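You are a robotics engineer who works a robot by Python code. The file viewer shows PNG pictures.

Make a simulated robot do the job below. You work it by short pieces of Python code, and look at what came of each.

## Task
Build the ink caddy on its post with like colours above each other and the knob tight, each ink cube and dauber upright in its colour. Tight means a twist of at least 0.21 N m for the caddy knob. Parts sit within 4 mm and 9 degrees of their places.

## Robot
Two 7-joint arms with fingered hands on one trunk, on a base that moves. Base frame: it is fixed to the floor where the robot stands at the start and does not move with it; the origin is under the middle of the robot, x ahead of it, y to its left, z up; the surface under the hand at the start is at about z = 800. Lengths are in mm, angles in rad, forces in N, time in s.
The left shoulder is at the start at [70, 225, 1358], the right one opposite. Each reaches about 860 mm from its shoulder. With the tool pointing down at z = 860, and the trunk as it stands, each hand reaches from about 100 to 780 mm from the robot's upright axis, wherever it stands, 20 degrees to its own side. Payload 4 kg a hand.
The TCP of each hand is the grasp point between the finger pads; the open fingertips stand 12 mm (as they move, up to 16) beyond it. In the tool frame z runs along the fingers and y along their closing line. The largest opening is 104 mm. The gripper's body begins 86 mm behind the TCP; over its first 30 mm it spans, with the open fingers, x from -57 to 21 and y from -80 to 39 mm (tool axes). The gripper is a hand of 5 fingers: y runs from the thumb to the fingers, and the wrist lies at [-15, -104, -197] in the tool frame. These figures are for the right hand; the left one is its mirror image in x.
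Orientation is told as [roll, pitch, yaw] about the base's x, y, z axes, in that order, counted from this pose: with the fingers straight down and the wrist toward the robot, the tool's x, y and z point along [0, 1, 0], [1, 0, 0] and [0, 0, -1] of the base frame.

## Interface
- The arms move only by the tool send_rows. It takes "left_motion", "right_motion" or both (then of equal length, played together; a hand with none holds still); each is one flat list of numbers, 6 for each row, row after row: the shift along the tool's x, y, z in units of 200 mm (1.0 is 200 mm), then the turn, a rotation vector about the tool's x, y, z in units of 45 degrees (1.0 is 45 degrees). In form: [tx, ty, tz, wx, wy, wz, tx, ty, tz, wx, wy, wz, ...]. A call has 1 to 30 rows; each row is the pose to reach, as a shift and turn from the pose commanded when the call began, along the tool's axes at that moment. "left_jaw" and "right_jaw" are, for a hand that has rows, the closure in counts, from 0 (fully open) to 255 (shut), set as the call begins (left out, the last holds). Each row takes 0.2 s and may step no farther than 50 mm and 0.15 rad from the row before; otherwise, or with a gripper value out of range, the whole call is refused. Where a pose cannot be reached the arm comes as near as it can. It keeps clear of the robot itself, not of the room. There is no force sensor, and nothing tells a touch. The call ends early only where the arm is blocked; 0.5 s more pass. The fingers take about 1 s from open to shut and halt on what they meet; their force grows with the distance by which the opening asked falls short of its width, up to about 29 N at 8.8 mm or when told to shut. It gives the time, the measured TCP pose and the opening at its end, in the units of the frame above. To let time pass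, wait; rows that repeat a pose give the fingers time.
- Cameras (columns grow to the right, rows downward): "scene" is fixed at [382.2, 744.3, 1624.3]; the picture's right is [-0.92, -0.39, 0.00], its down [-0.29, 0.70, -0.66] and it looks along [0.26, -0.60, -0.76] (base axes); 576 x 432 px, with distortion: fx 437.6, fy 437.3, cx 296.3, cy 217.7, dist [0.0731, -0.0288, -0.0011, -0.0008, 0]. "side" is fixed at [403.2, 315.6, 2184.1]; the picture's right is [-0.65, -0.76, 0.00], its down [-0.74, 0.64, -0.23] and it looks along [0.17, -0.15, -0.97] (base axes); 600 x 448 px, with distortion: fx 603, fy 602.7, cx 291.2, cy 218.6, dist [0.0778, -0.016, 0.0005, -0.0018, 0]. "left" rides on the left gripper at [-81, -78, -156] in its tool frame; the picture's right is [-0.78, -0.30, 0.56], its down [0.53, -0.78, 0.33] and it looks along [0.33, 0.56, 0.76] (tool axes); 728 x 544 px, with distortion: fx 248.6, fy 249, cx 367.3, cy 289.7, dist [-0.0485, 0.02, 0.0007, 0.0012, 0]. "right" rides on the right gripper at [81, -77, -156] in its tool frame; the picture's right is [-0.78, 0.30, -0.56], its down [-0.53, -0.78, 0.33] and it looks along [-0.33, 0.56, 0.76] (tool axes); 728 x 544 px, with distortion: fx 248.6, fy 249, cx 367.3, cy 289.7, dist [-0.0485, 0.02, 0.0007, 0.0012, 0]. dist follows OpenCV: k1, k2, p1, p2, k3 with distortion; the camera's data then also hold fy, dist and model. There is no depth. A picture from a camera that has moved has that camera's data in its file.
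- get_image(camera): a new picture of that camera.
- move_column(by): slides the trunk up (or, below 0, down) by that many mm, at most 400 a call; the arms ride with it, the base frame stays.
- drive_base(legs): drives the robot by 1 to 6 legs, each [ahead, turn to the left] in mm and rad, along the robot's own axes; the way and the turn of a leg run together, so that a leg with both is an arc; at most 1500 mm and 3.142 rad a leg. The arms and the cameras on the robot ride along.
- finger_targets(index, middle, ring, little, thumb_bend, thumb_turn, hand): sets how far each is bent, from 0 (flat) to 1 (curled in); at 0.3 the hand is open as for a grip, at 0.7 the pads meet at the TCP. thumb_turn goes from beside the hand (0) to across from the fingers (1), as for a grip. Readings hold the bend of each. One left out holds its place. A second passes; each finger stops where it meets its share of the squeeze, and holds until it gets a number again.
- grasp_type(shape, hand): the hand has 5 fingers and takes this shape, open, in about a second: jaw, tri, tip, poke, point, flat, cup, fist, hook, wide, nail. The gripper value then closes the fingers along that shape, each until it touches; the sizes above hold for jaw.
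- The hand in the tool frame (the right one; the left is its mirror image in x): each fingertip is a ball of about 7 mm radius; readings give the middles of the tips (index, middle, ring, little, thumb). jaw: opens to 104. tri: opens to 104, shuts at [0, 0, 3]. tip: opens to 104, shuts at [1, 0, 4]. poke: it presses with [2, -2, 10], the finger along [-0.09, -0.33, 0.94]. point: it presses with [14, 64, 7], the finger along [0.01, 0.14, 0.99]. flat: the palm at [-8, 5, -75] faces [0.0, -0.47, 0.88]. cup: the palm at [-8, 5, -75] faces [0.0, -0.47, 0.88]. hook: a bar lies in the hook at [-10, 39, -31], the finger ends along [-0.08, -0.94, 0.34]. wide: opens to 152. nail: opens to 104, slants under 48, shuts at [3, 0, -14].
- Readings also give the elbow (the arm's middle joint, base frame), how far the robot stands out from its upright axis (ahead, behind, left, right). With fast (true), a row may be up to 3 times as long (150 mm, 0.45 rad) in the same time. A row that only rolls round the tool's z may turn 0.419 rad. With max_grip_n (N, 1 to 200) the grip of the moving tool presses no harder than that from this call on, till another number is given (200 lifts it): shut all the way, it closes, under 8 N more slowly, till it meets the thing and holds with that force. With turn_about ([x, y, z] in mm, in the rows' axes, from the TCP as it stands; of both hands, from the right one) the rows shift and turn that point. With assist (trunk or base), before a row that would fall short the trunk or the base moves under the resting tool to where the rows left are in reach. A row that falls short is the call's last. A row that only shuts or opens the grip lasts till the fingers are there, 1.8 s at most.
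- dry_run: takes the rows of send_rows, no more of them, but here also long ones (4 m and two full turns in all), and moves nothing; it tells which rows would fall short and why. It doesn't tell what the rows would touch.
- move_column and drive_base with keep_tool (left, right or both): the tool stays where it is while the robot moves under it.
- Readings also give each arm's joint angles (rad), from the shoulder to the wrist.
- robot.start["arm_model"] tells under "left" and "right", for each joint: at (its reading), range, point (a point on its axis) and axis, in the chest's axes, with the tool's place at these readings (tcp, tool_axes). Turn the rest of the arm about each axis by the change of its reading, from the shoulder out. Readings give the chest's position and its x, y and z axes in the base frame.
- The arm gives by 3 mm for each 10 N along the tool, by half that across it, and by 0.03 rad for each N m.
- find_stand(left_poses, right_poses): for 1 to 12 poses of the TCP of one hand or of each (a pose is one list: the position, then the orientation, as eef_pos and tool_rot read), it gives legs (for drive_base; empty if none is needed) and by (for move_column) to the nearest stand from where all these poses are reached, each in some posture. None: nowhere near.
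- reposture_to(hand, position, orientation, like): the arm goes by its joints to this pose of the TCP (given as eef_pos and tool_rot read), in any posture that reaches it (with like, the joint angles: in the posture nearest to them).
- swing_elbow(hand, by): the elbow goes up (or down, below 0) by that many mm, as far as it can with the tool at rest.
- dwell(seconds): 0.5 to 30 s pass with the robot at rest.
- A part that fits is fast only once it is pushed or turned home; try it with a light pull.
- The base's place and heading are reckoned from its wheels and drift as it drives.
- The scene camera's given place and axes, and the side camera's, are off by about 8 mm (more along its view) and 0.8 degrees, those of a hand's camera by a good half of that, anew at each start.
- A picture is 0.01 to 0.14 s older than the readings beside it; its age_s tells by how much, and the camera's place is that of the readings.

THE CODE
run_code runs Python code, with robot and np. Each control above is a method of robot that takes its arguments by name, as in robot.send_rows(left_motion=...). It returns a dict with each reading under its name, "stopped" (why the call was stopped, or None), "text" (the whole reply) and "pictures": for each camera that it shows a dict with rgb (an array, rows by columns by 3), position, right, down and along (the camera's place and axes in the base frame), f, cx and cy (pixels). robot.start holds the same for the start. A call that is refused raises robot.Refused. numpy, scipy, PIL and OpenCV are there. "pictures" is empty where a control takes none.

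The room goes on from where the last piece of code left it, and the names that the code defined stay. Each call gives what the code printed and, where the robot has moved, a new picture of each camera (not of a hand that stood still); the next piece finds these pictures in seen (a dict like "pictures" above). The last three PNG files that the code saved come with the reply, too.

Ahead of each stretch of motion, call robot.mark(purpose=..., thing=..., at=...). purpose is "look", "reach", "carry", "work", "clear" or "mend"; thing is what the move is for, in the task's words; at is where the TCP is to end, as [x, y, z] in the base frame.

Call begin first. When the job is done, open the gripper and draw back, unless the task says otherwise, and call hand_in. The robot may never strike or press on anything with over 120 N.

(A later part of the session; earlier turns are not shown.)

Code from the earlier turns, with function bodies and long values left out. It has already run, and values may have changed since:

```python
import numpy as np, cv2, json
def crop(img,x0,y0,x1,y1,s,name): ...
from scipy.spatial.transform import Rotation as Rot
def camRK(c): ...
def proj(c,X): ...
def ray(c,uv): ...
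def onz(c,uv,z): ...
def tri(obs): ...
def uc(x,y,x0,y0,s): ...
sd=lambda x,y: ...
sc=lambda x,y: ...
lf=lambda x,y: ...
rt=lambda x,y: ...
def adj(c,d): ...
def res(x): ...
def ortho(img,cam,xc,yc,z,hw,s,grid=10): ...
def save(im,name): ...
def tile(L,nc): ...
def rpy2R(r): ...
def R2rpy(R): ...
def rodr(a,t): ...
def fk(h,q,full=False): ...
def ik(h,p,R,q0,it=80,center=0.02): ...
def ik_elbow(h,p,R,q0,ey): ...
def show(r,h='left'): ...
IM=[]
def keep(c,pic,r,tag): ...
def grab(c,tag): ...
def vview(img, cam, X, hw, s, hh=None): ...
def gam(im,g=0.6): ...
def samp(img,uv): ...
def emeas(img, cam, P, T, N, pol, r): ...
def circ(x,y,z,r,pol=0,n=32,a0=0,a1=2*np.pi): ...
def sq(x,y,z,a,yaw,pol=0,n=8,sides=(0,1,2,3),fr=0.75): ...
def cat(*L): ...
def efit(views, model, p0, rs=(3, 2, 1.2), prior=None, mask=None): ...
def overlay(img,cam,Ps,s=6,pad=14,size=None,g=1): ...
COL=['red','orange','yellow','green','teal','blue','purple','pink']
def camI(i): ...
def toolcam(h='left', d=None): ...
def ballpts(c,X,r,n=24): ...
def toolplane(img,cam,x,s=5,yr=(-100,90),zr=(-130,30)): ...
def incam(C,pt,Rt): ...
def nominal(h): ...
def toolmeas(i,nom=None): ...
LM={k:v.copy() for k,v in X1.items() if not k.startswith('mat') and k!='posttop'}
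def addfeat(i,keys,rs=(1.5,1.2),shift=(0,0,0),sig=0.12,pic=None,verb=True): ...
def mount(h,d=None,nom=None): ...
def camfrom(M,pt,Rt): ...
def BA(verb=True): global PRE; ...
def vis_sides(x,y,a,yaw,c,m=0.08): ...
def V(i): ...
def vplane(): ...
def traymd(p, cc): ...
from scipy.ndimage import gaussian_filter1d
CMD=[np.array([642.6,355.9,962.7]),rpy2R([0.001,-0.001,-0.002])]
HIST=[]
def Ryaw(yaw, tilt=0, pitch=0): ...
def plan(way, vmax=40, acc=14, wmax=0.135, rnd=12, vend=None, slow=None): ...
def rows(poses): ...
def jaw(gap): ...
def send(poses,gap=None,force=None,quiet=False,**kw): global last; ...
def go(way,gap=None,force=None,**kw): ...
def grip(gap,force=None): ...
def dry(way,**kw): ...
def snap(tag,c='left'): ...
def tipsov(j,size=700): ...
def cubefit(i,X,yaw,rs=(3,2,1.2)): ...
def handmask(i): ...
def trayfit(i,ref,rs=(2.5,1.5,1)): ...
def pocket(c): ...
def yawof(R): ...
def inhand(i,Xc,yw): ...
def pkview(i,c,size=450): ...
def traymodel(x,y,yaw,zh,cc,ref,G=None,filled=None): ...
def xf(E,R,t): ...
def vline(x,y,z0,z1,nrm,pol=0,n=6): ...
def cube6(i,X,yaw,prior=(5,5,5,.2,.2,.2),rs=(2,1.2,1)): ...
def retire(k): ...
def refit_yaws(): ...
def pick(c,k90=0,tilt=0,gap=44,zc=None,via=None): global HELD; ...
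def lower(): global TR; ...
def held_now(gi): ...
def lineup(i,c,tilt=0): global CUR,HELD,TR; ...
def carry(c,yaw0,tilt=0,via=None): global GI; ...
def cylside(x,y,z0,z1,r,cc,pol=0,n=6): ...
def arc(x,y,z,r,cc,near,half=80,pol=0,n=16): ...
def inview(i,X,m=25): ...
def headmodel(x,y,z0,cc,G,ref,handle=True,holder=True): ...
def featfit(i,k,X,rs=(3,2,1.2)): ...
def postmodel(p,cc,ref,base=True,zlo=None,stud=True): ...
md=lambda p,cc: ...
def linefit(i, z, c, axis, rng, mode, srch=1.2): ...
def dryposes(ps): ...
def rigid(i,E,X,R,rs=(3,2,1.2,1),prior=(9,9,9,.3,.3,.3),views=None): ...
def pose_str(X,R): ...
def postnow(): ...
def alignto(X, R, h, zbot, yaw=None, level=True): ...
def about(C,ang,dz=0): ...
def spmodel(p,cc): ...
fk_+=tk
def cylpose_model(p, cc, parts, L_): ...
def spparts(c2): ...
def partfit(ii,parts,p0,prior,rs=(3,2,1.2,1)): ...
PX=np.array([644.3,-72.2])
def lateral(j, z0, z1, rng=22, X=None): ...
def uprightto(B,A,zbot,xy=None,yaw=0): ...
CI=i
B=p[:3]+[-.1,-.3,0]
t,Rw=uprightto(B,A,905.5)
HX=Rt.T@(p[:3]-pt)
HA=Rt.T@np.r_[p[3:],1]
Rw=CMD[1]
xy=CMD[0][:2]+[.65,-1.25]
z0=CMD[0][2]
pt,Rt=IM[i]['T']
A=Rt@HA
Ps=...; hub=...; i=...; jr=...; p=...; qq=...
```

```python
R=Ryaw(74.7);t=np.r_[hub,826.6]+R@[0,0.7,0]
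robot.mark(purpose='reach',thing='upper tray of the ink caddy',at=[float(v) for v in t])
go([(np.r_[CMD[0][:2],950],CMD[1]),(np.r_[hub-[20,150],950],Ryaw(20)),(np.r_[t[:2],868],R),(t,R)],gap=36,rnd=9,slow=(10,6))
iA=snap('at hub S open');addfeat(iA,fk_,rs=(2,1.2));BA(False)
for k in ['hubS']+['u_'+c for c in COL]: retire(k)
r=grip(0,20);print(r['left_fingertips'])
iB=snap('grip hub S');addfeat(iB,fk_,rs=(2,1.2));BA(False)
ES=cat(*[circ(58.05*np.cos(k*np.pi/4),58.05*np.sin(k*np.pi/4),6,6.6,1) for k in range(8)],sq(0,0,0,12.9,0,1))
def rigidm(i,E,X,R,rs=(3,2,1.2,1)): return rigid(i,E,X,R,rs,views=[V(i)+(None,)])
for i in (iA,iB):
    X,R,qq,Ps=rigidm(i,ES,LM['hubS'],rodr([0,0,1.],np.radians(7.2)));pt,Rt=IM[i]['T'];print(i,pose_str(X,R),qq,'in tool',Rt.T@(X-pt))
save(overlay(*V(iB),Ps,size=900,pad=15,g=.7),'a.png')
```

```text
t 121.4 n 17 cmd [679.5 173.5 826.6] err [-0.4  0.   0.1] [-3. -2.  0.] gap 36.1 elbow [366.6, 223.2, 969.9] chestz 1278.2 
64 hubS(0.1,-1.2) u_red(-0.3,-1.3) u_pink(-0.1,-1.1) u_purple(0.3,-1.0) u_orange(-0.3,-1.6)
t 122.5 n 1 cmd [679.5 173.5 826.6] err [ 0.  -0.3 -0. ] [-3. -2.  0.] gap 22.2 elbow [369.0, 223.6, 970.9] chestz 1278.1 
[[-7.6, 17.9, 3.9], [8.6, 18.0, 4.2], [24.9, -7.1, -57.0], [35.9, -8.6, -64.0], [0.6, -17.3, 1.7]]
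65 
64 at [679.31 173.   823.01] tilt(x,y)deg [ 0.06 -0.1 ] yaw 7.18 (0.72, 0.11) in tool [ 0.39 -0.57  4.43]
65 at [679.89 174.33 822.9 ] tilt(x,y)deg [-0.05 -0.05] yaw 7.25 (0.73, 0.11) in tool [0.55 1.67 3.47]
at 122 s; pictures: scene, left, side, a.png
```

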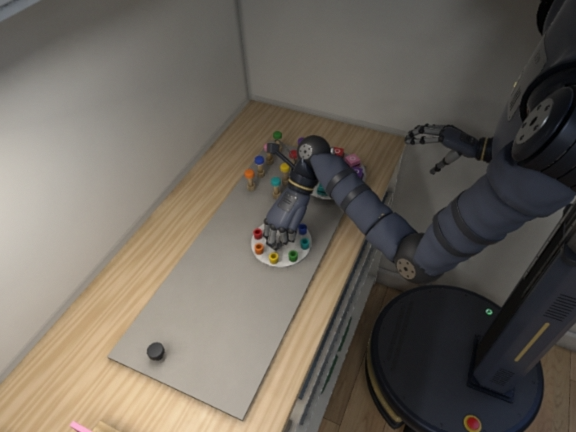

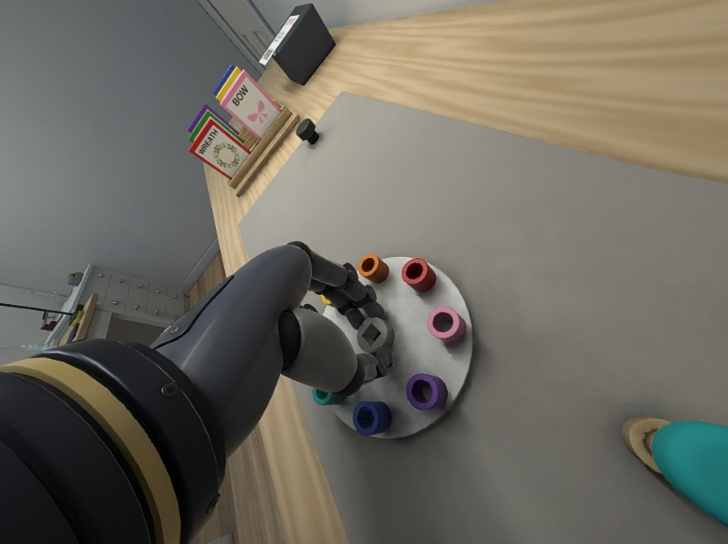

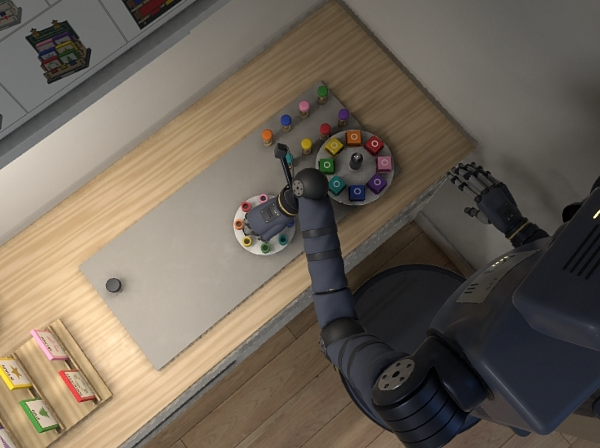

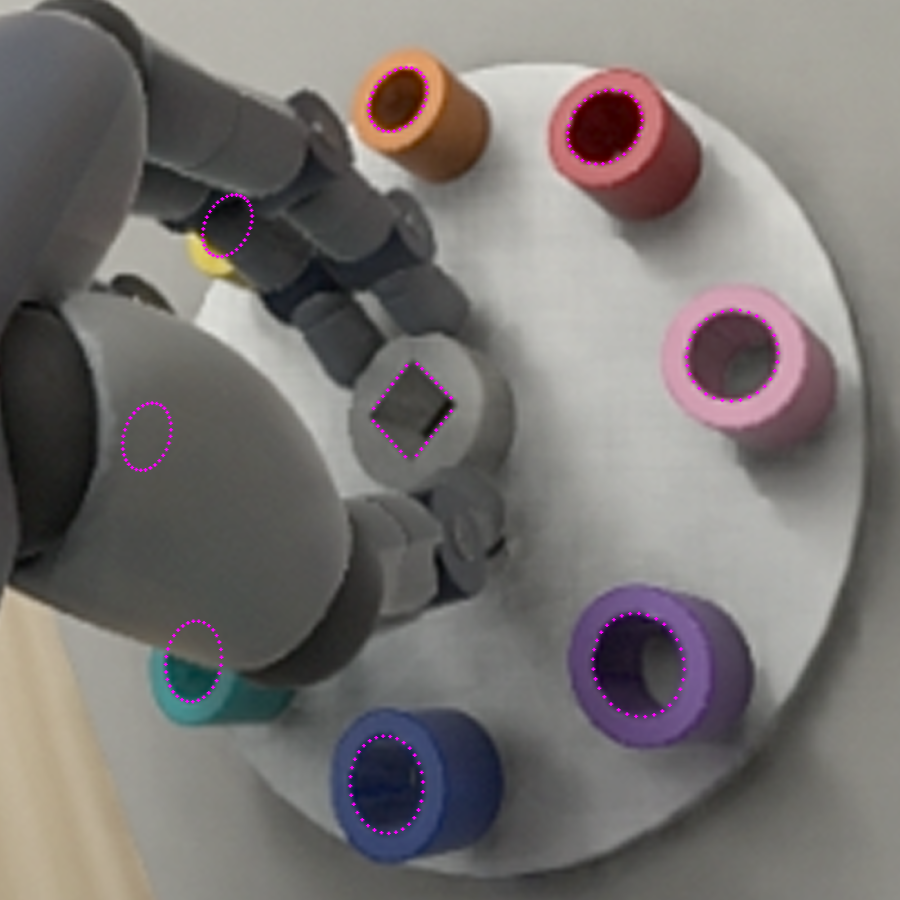

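```python
ES=cat(*[circ(58.05*np.cos(k*np.pi/4),58.05*np.sin(k*np.pi/4),6,6.6,1) for k in (0,1,5,6,7)],sq(0,0,0,12.9,0,1))
X,R,qq,Ps=rigidm(iB,ES,X,R);pt,Rt=IM[iB]['T'];HX,HR=Rt.T@(X-pt),Rt.T@R
robot.mark(purpose='carry',thing='upper tray of the ink caddy',at=[644.3,-72.2,908])
r=go([(CMD[0]+[0,0,25],CMD[1])],acc=6)
i=snap('tray S lifted');pt,Rt=IM[i]['T'];X,R,qq,Ps=rigidm(i,ES,pt+Rt@HX,Rt@HR,(4,3,2,1.2,1));print(pose_str(X,R),qq,'in tool',Rt.T@(X-pt),HX,r['left_fingertips'])
save(overlay(*V(i),Ps,size=700,pad=15,g=.7),'a.png')
```

```text
t 124.3 n 4 cmd [679.5 173.5 851.6] err [-2.3 -0.1  0.2] [-3. -2.  0.] gap 20.5 elbow [369.3, 229.0, 973.6] chestz 1278.2 
at [677.71 175.19 848.35] tilt(x,y)deg [0.69 0.64] yaw 7.32 (0.97, 0.1) in tool [0.87 2.28 3.33] [0.55 1.6  3.4 ] [[-9.0, 17.6, 3.8], [8.6, 18.0, 4.2], [25.5, -3.8, -66.7], [37.1, -5.2, -71.4], [-0.3, -17.5, 3.1]]
at 124 s; pictures: scene, left, side, a.png
```

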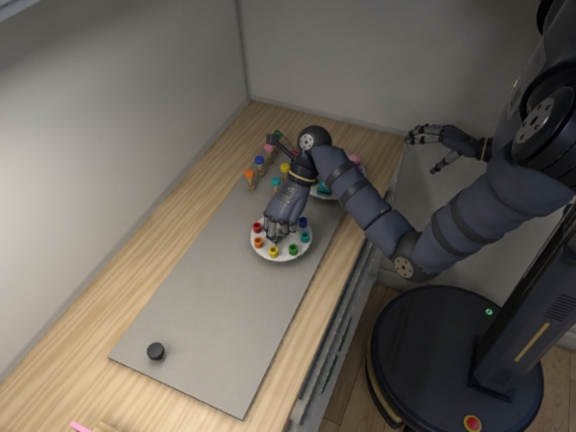

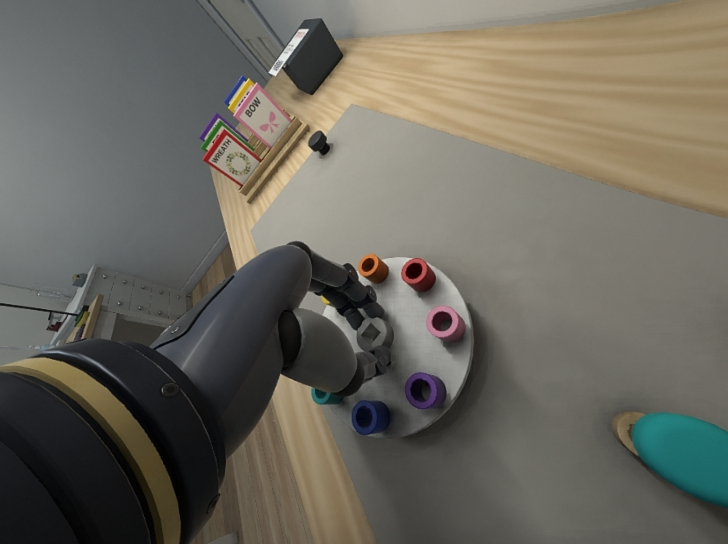

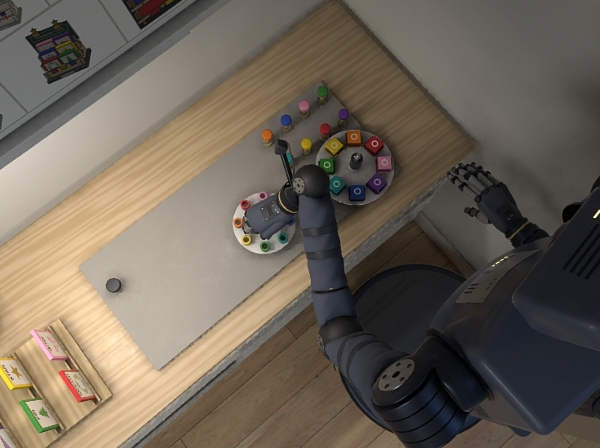

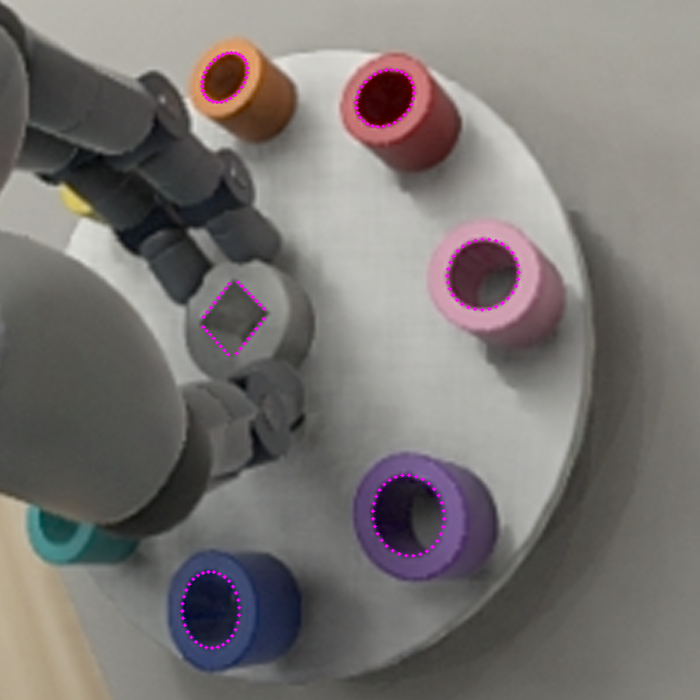

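```python
HX,HR=Rt.T@(X-pt),Rt.T@R
YS=-90+4.4
Rw=rodr([0,0,1.],np.radians(YS))@HR.T;t=np.r_[PX,917+16+6]-Rw@HX;print(t,yawof(Rw))
r=go([(np.r_[CMD[0][:2],885],Ryaw(68)),(np.r_[t[:2]+[25,150],950],Ryaw(30)),(np.r_[t[:2],950],Rw),(t,Rw)],vmax=36,acc=8,wmax=.125,rnd=12)
i=snap('tray S over post');jr=snap('tray S over post','right')
addfeat(i,fk_,rs=(2,1.5,1.2),sig=.15);BA(False)
pt,Rt=IM[i]['T'];X,R,qq,Ps=rigidm(i,ES,pt+Rt@HX,Rt@HR,(4,3,2,1.2,1));print(i,pose_str(X,R),qq,'bottom',X-16*R[:,2],'in tool',Rt.T@(X-pt),r['left_fingertips'])
save(gam(vview(*V(jr),(644,-73,915),90,6,50)),'b.png');save(overlay(*V(i),Ps,size=800,pad=60,g=.7),'a.png')
```

```text
[641.84 -72.26 942.31] -18.233053772100487
t 128.3 n 18 cmd [641.84 -72.26 942.31] err [-2.64 -0.44 -1.31] [ 3. -2. -5.] gap 19.0 elbow [413.7, 220.3, 994.3] chestz 1278.0 
67 d_green(0.3,-0.8) c_Tpurple(-0.0,0.2) c_Tpink(-0.1,0.0)
67 at [641.75 -72.45 938.3 ] tilt(x,y)deg [-0.65  0.36] yaw -86.57 (0.98, 0.15) bottom [641.94 -72.55 922.3 ] in tool [0.72 1.86 3.32] [[-9.0, 17.6, 3.8], [9.1, 18.3, 2.8], [25.5, -3.8, -66.7], [37.1, -5.2, -71.4], [-0.3, -17.5, 3.1]]
at 128 s; pictures: scene, left, side, b.png, a.png
```

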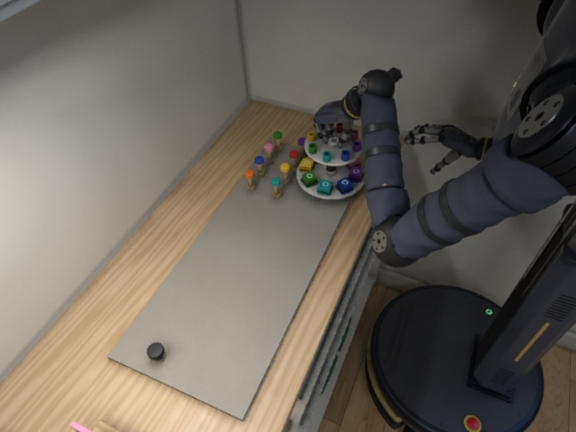

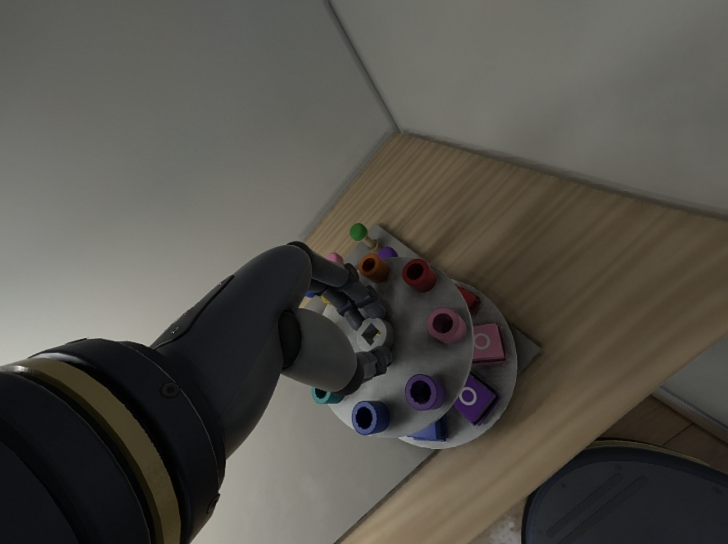

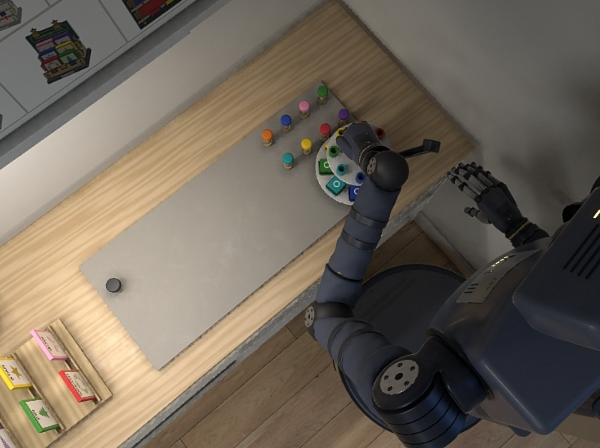

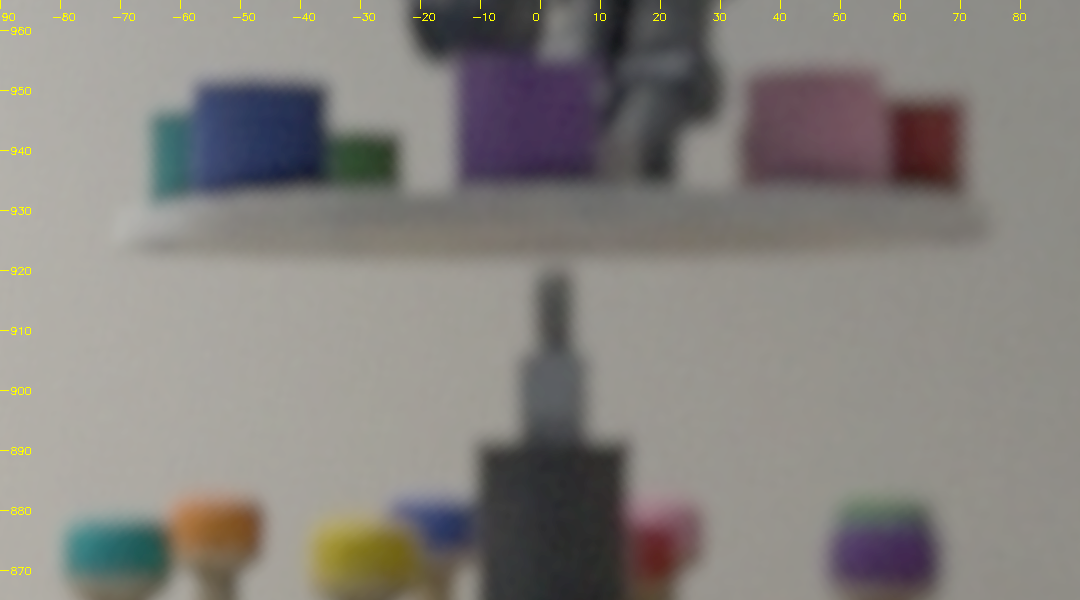

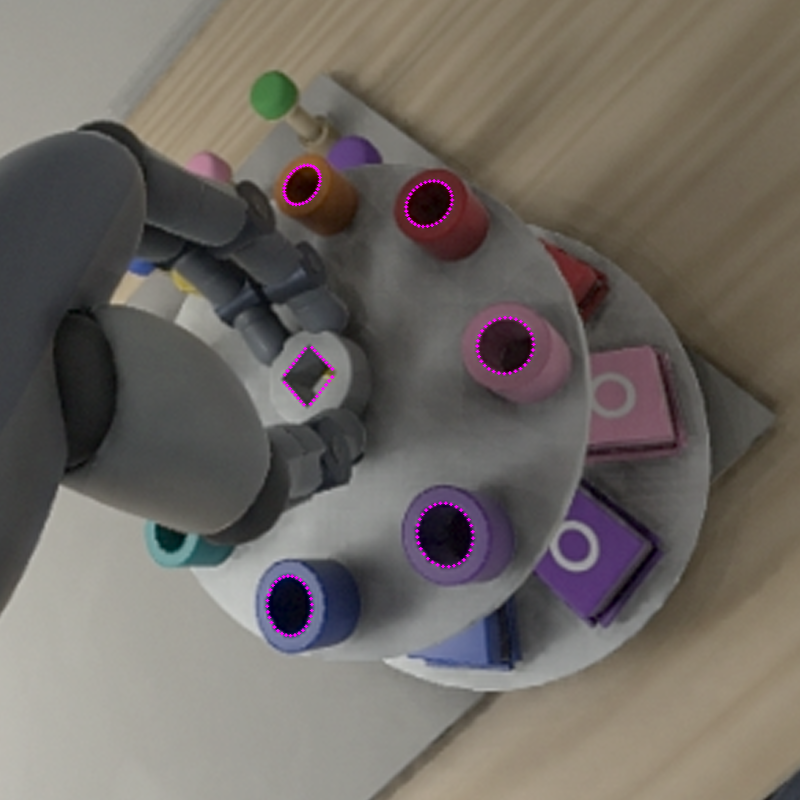

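```python
PX=np.array([644.1,-72.2]);CI=i;HX,HR=Rt.T@(X-pt),Rt.T@R
t,Rw=alignto(X,R,16,905.5,yaw=YS);print(t)
r=go([(np.r_[t[:2],CMD[0][2]-2],Rw),(t,Rw)],acc=5,rnd=2)
i=snap('tray S on stud');jr=snap('tray S on stud','right')
addfeat(i,fk_,rs=(2,1.5,1.2),sig=.15);BA(False)
pt,Rt=IM[i]['T'];X,R,qq,Ps=rigidm(i,ES,pt+Rt@HX,Rt@HR,(4,3,2,1.2,1));print(i,pose_str(X,R),qq,'bottom',X-16*R[:,2],'in tool',Rt.T@(X-pt))
o=gam(ortho(*V(i),PX[0],PX[1],917,20,15,5));cv2.circle(o,(300,300),int(2.9*15),(255,0,255),1)
save(np.hstack([overlay(*V(i),Ps,size=600,pad=40,g=.7),o]),'a.png');save(gam(vview(*V(jr),(644,-73,905),90,6,35)),'b.png')
```

```text
[644.22 -72.07 925.53]
t 129.4 n 4 cmd [644.22 -72.07 925.53] err [-0.92 -0.43 -1.23] [-1.  0. -5.] gap 19.0 elbow [409.1, 222.5, 991.6] chestz 1278.0 
69 d_green(-0.7,-0.1) c_Tpurple(-0.0,-0.2) c_Tpink(-0.1,-0.0)
69 at [645.52 -71.58 921.46] tilt(x,y)deg [0.04 0.16] yaw -85.65 (0.99, 0.16) bottom [645.51 -71.62 905.46] in tool [0.73 1.86 3.3 ]
at 129 s; pictures: scene, left, side, a.png, b.png
```

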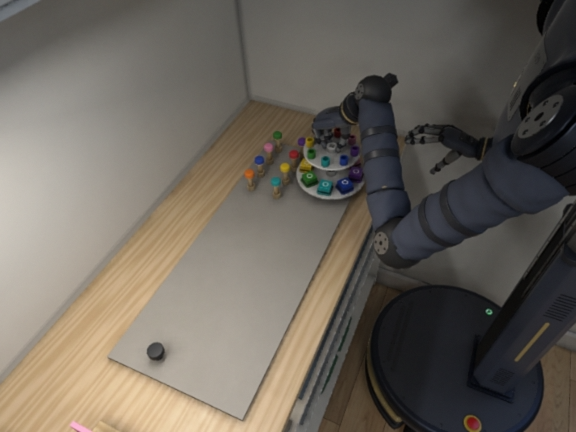

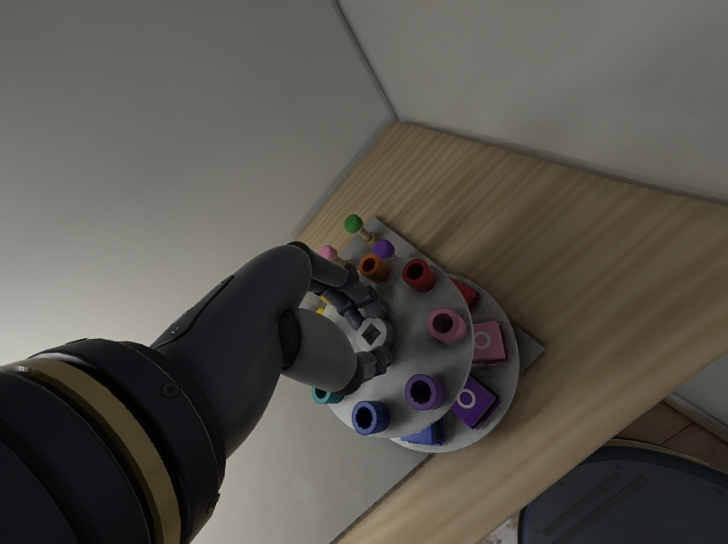

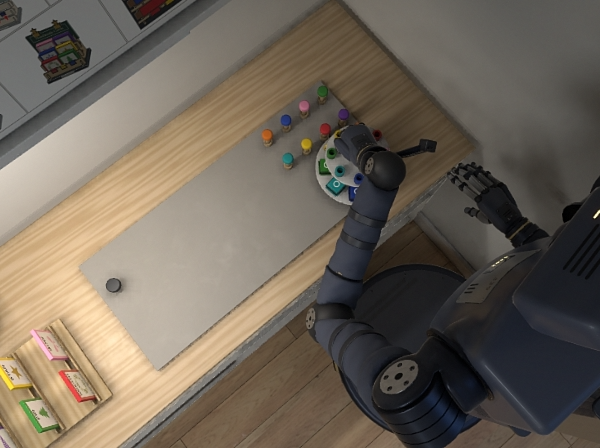

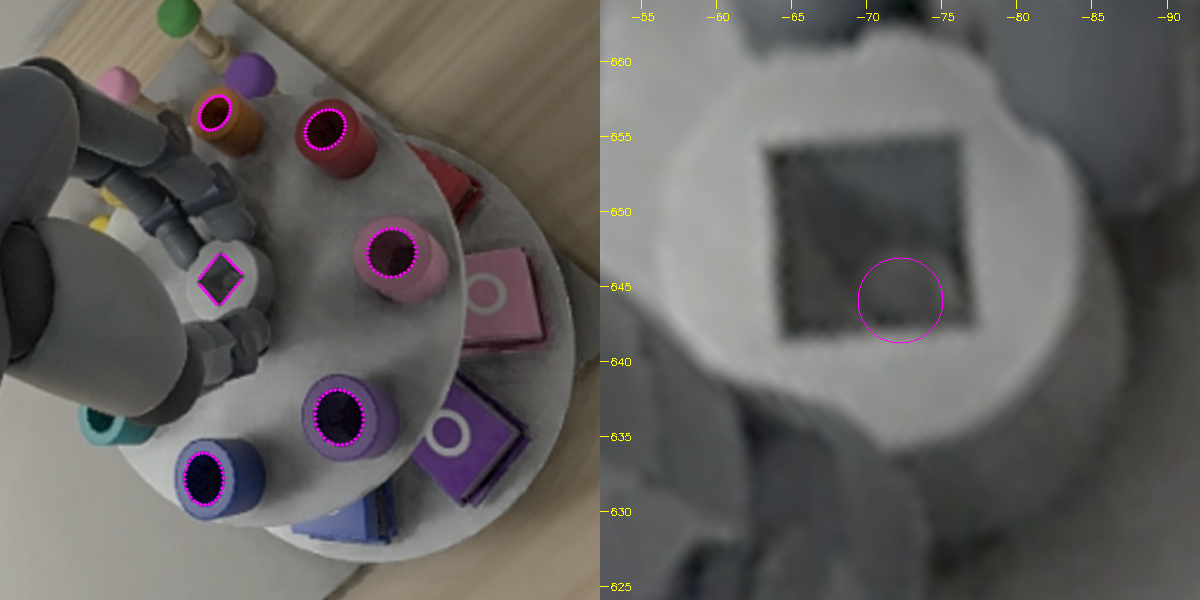

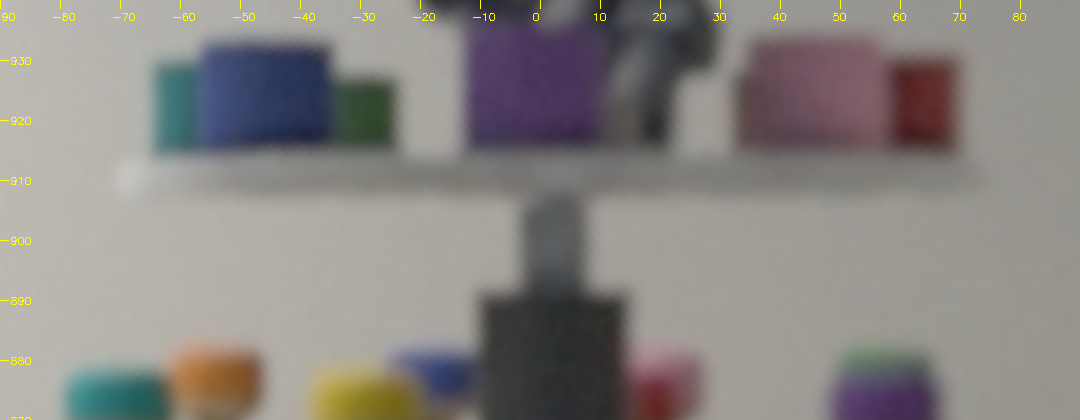

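```python
HX,HR=Rt.T@(X-pt),Rt.T@R;Rw=CMD[1];xy=CMD[0][:2]+[-1.1,-.6];z0=CMD[0][2]
r=send([(np.r_[xy,z0],Rw)]+[(np.r_[xy,z],Rw) for z in np.linspace(z0,z0-7,5)[1:]])
i=snap('tray S on square');jr=snap('tray S on square','right')
addfeat(i,fk_,rs=(2,1.5,1.2),sig=.15);BA(False)
pt,Rt=IM[i]['T'];X,R,qq,Ps=rigidm(i,ES,pt+Rt@HX,Rt@HR,(4,3,2,1.2,1));print(i,pose_str(X,R),qq,'bottom',X-16*R[:,2],'in tool',Rt.T@(X-pt))
o=gam(ortho(*V(i),PX[0],PX[1],917,20,15,5));cv2.circle(o,(300,300),int(2.9*15),(255,0,255),1)
save(np.hstack([overlay(*V(i),Ps,size=600,pad=40,g=.7),o]),'a.png');save(gam(vview(*V(jr),(644,-73,905),90,6,35)),'b.png')
```

```text
t 130.6 n 5 cmd [643.12 -72.67 918.53] err [-1.52  0.47  0.97] [-2. -2. -5.] gap 19.5 elbow [409.0, 223.9, 989.0] chestz 1278.4 
71 d_green(-0.7,0.1)
71 at [644.18 -72.26 916.25] tilt(x,y)deg [-0.61 -0.75] yaw -85.01 (0.98, 0.13) bottom [644.35 -72.05 900.25] in tool [0.5  2.06 3.34]
at 131 s; pictures: scene, left, side, a.png, b.png
```

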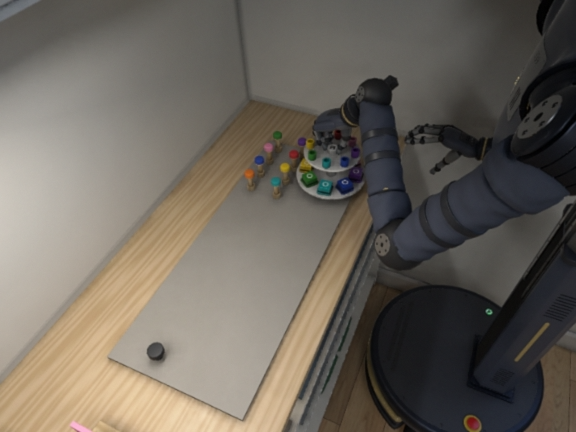

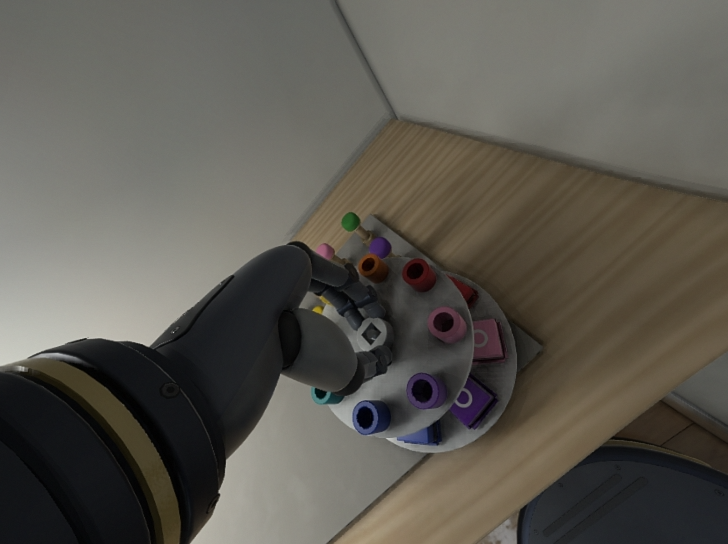

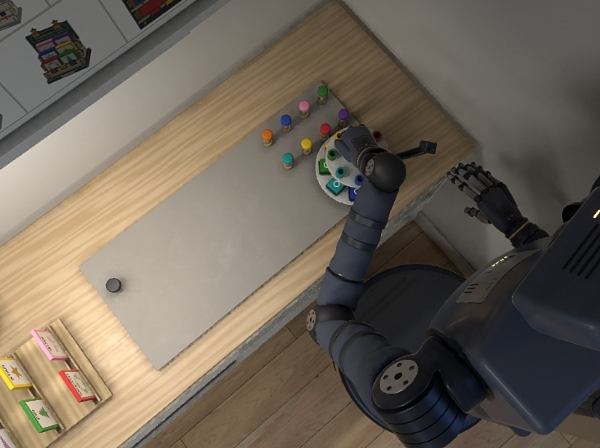

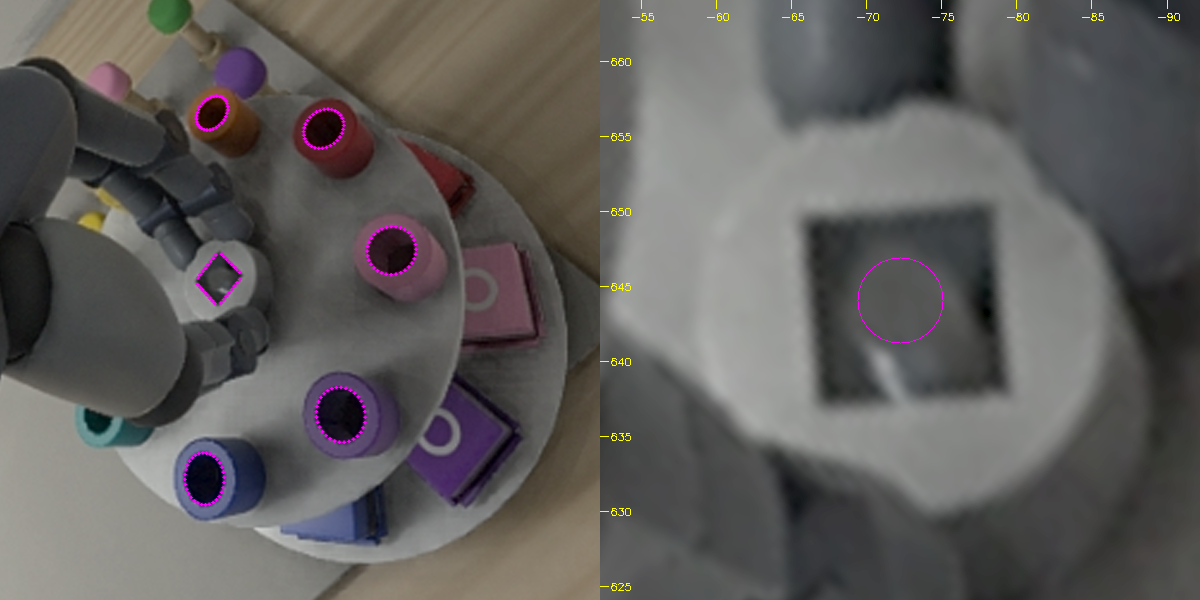

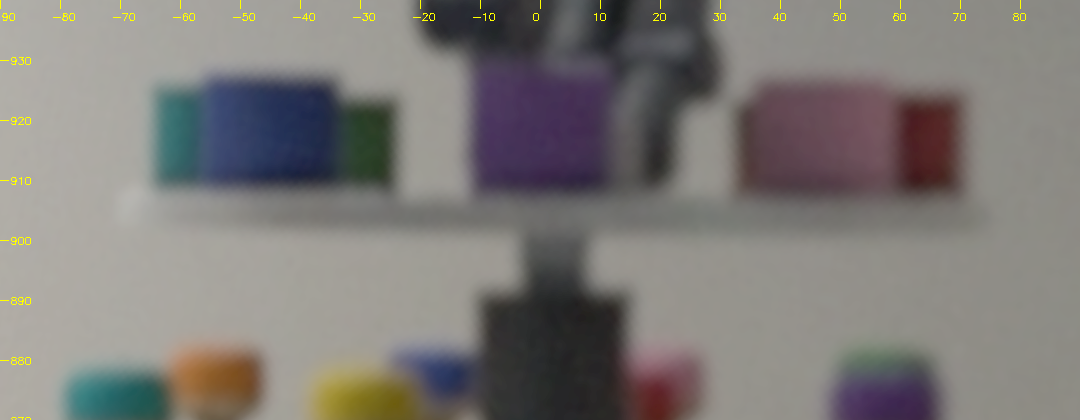

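```python
def chk(tag):
    global i,jr,X,R,pt,Rt
    i=snap(tag);jr=snap(tag,'right');addfeat(i,fk_,rs=(2,1.5,1.2),sig=.15);BA(False)
    pt,Rt=IM[i]['T'];X,R,qq,Ps=rigidm(i,ES,pt+Rt@HX,Rt@HR,(4,3,2,1.2,1));print(i,pose_str(X,R),qq,'bottom',X-16*R[:,2],'in tool',Rt.T@(X-pt))
    o=gam(ortho(*V(i),PX[0],PX[1],917,20,15,5));cv2.circle(o,(300,300),int(2.9*15),(255,0,255),1)
    save(np.hstack([overlay(*V(i),Ps,size=600,pad=40,g=.7),o]),'a.png');save(gam(vview(*V(jr),(644,-73,905),90,6,35)),'b.png')
p0=CMD[0].copy()
r=send([(p0+[.4,.3,0],Rw),(p0+[.7,.5,-.5],Rw),(p0+[.7,.5,-2],Rw)])
chk('tray S nudged')
```

```text
t 131.5 n 3 cmd [643.82 -72.17 916.53] err [-1.72 -0.13 -0.93] [-1.  0. -5.] gap 19.9 elbow [403.7, 223.9, 988.6] chestz 1278.3 
73 d_green(-0.1,-0.5)
73 at [644.26 -71.79 912.69] tilt(x,y)deg [-0.2  -0.27] yaw -84.54 (0.98, 0.14) bottom [644.32 -71.72 896.69] in tool [0.7  1.91 3.32]
at 132 s; pictures: scene, left, side, a.png, b.png
```

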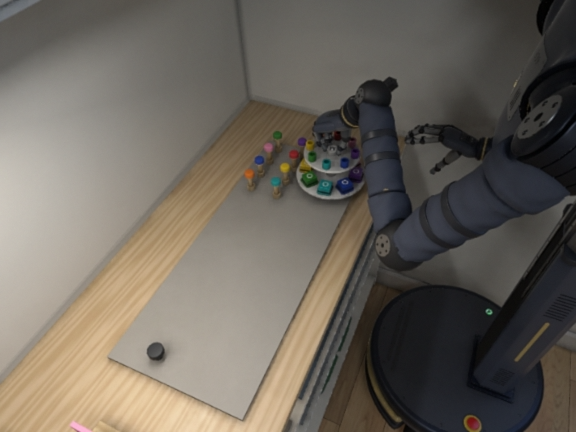

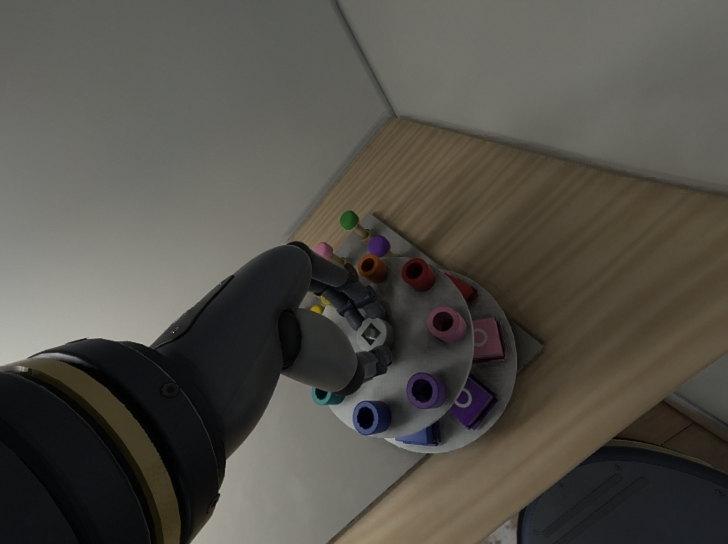

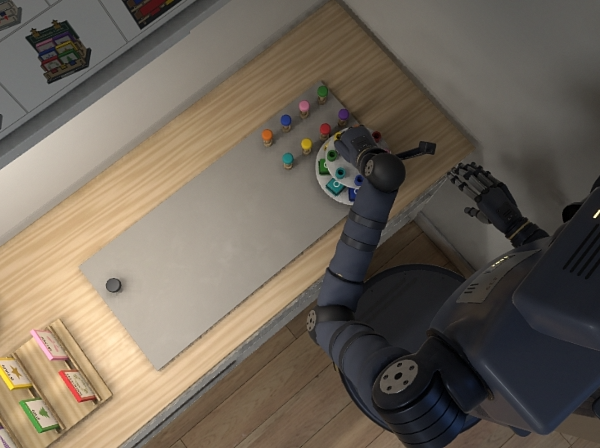

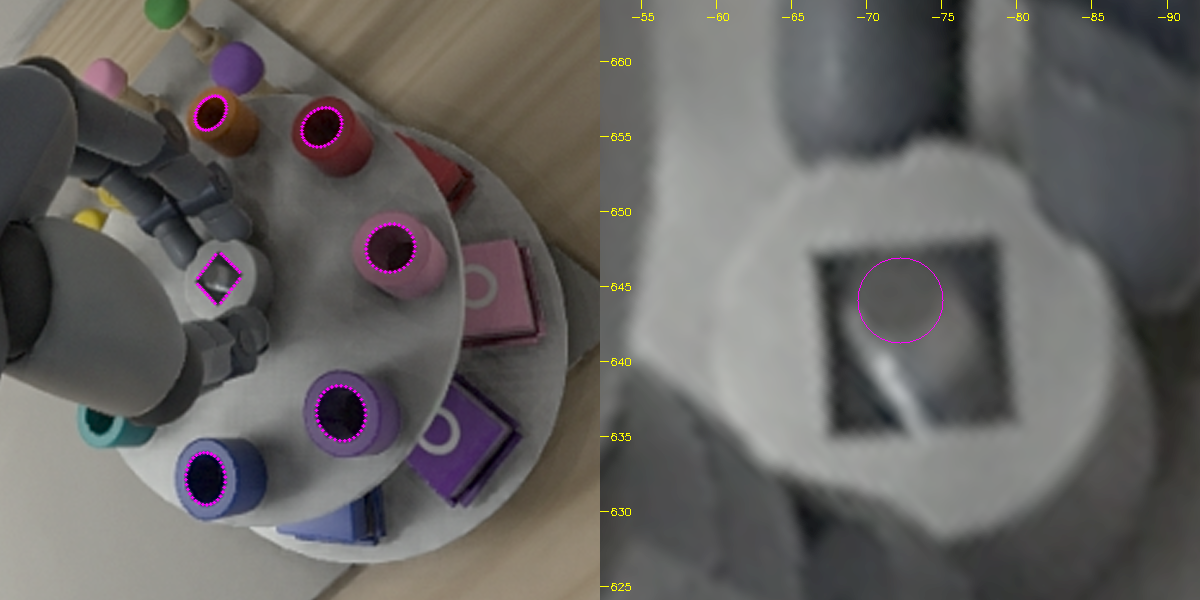

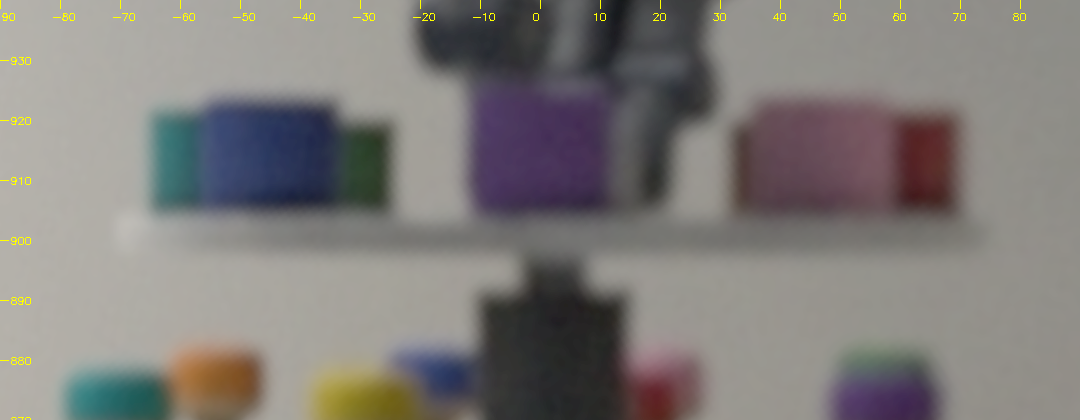

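```python
r=go([(CMD[0]+[0,0,-8.8],CMD[1])],vmax=4,acc=3)
robot.mark(purpose='clear',thing='upper tray of the ink caddy',at=[644,-72,945])
r=grip(35)
HX0=HX.copy();chk('tray S released');XU,RU=X.copy(),R.copy()
Xk=LM['knob'];print(Xk)
save(gam(tile([vview(*V(j),np.r_[Xk[:2],821],26,8,26) for j in (15,24,32,33,53,65)],3),.6),'c.png')
```

```text
t 132.6 n 4 cmd [643.82 -72.17 907.73] err [-2.12 -0.13  2.07] [-2. -2. -5.] gap 19.9 elbow [405.5, 223.6, 986.9] chestz 1278.4 
t 134.1 n 1 cmd [643.82 -72.17 907.73] err [-2.22 -0.13  1.67] [-1.  0. -5.] gap 37.3 elbow [405.5, 223.6, 986.9] chestz 1278.4 
75 d_green(1.6,-0.3) d_purple(1.0,-0.3)
75 at [643.86 -71.8  906.05] tilt(x,y)deg [-0.15  0.22] yaw -84.49 (0.96, 0.16) bottom [643.9  -71.87 890.05] in tool [0.62 1.76 2.56]
[788.66 518.79 831.89]
at 134 s; pictures: scene, left, side, a.png, b.png, c.png
```

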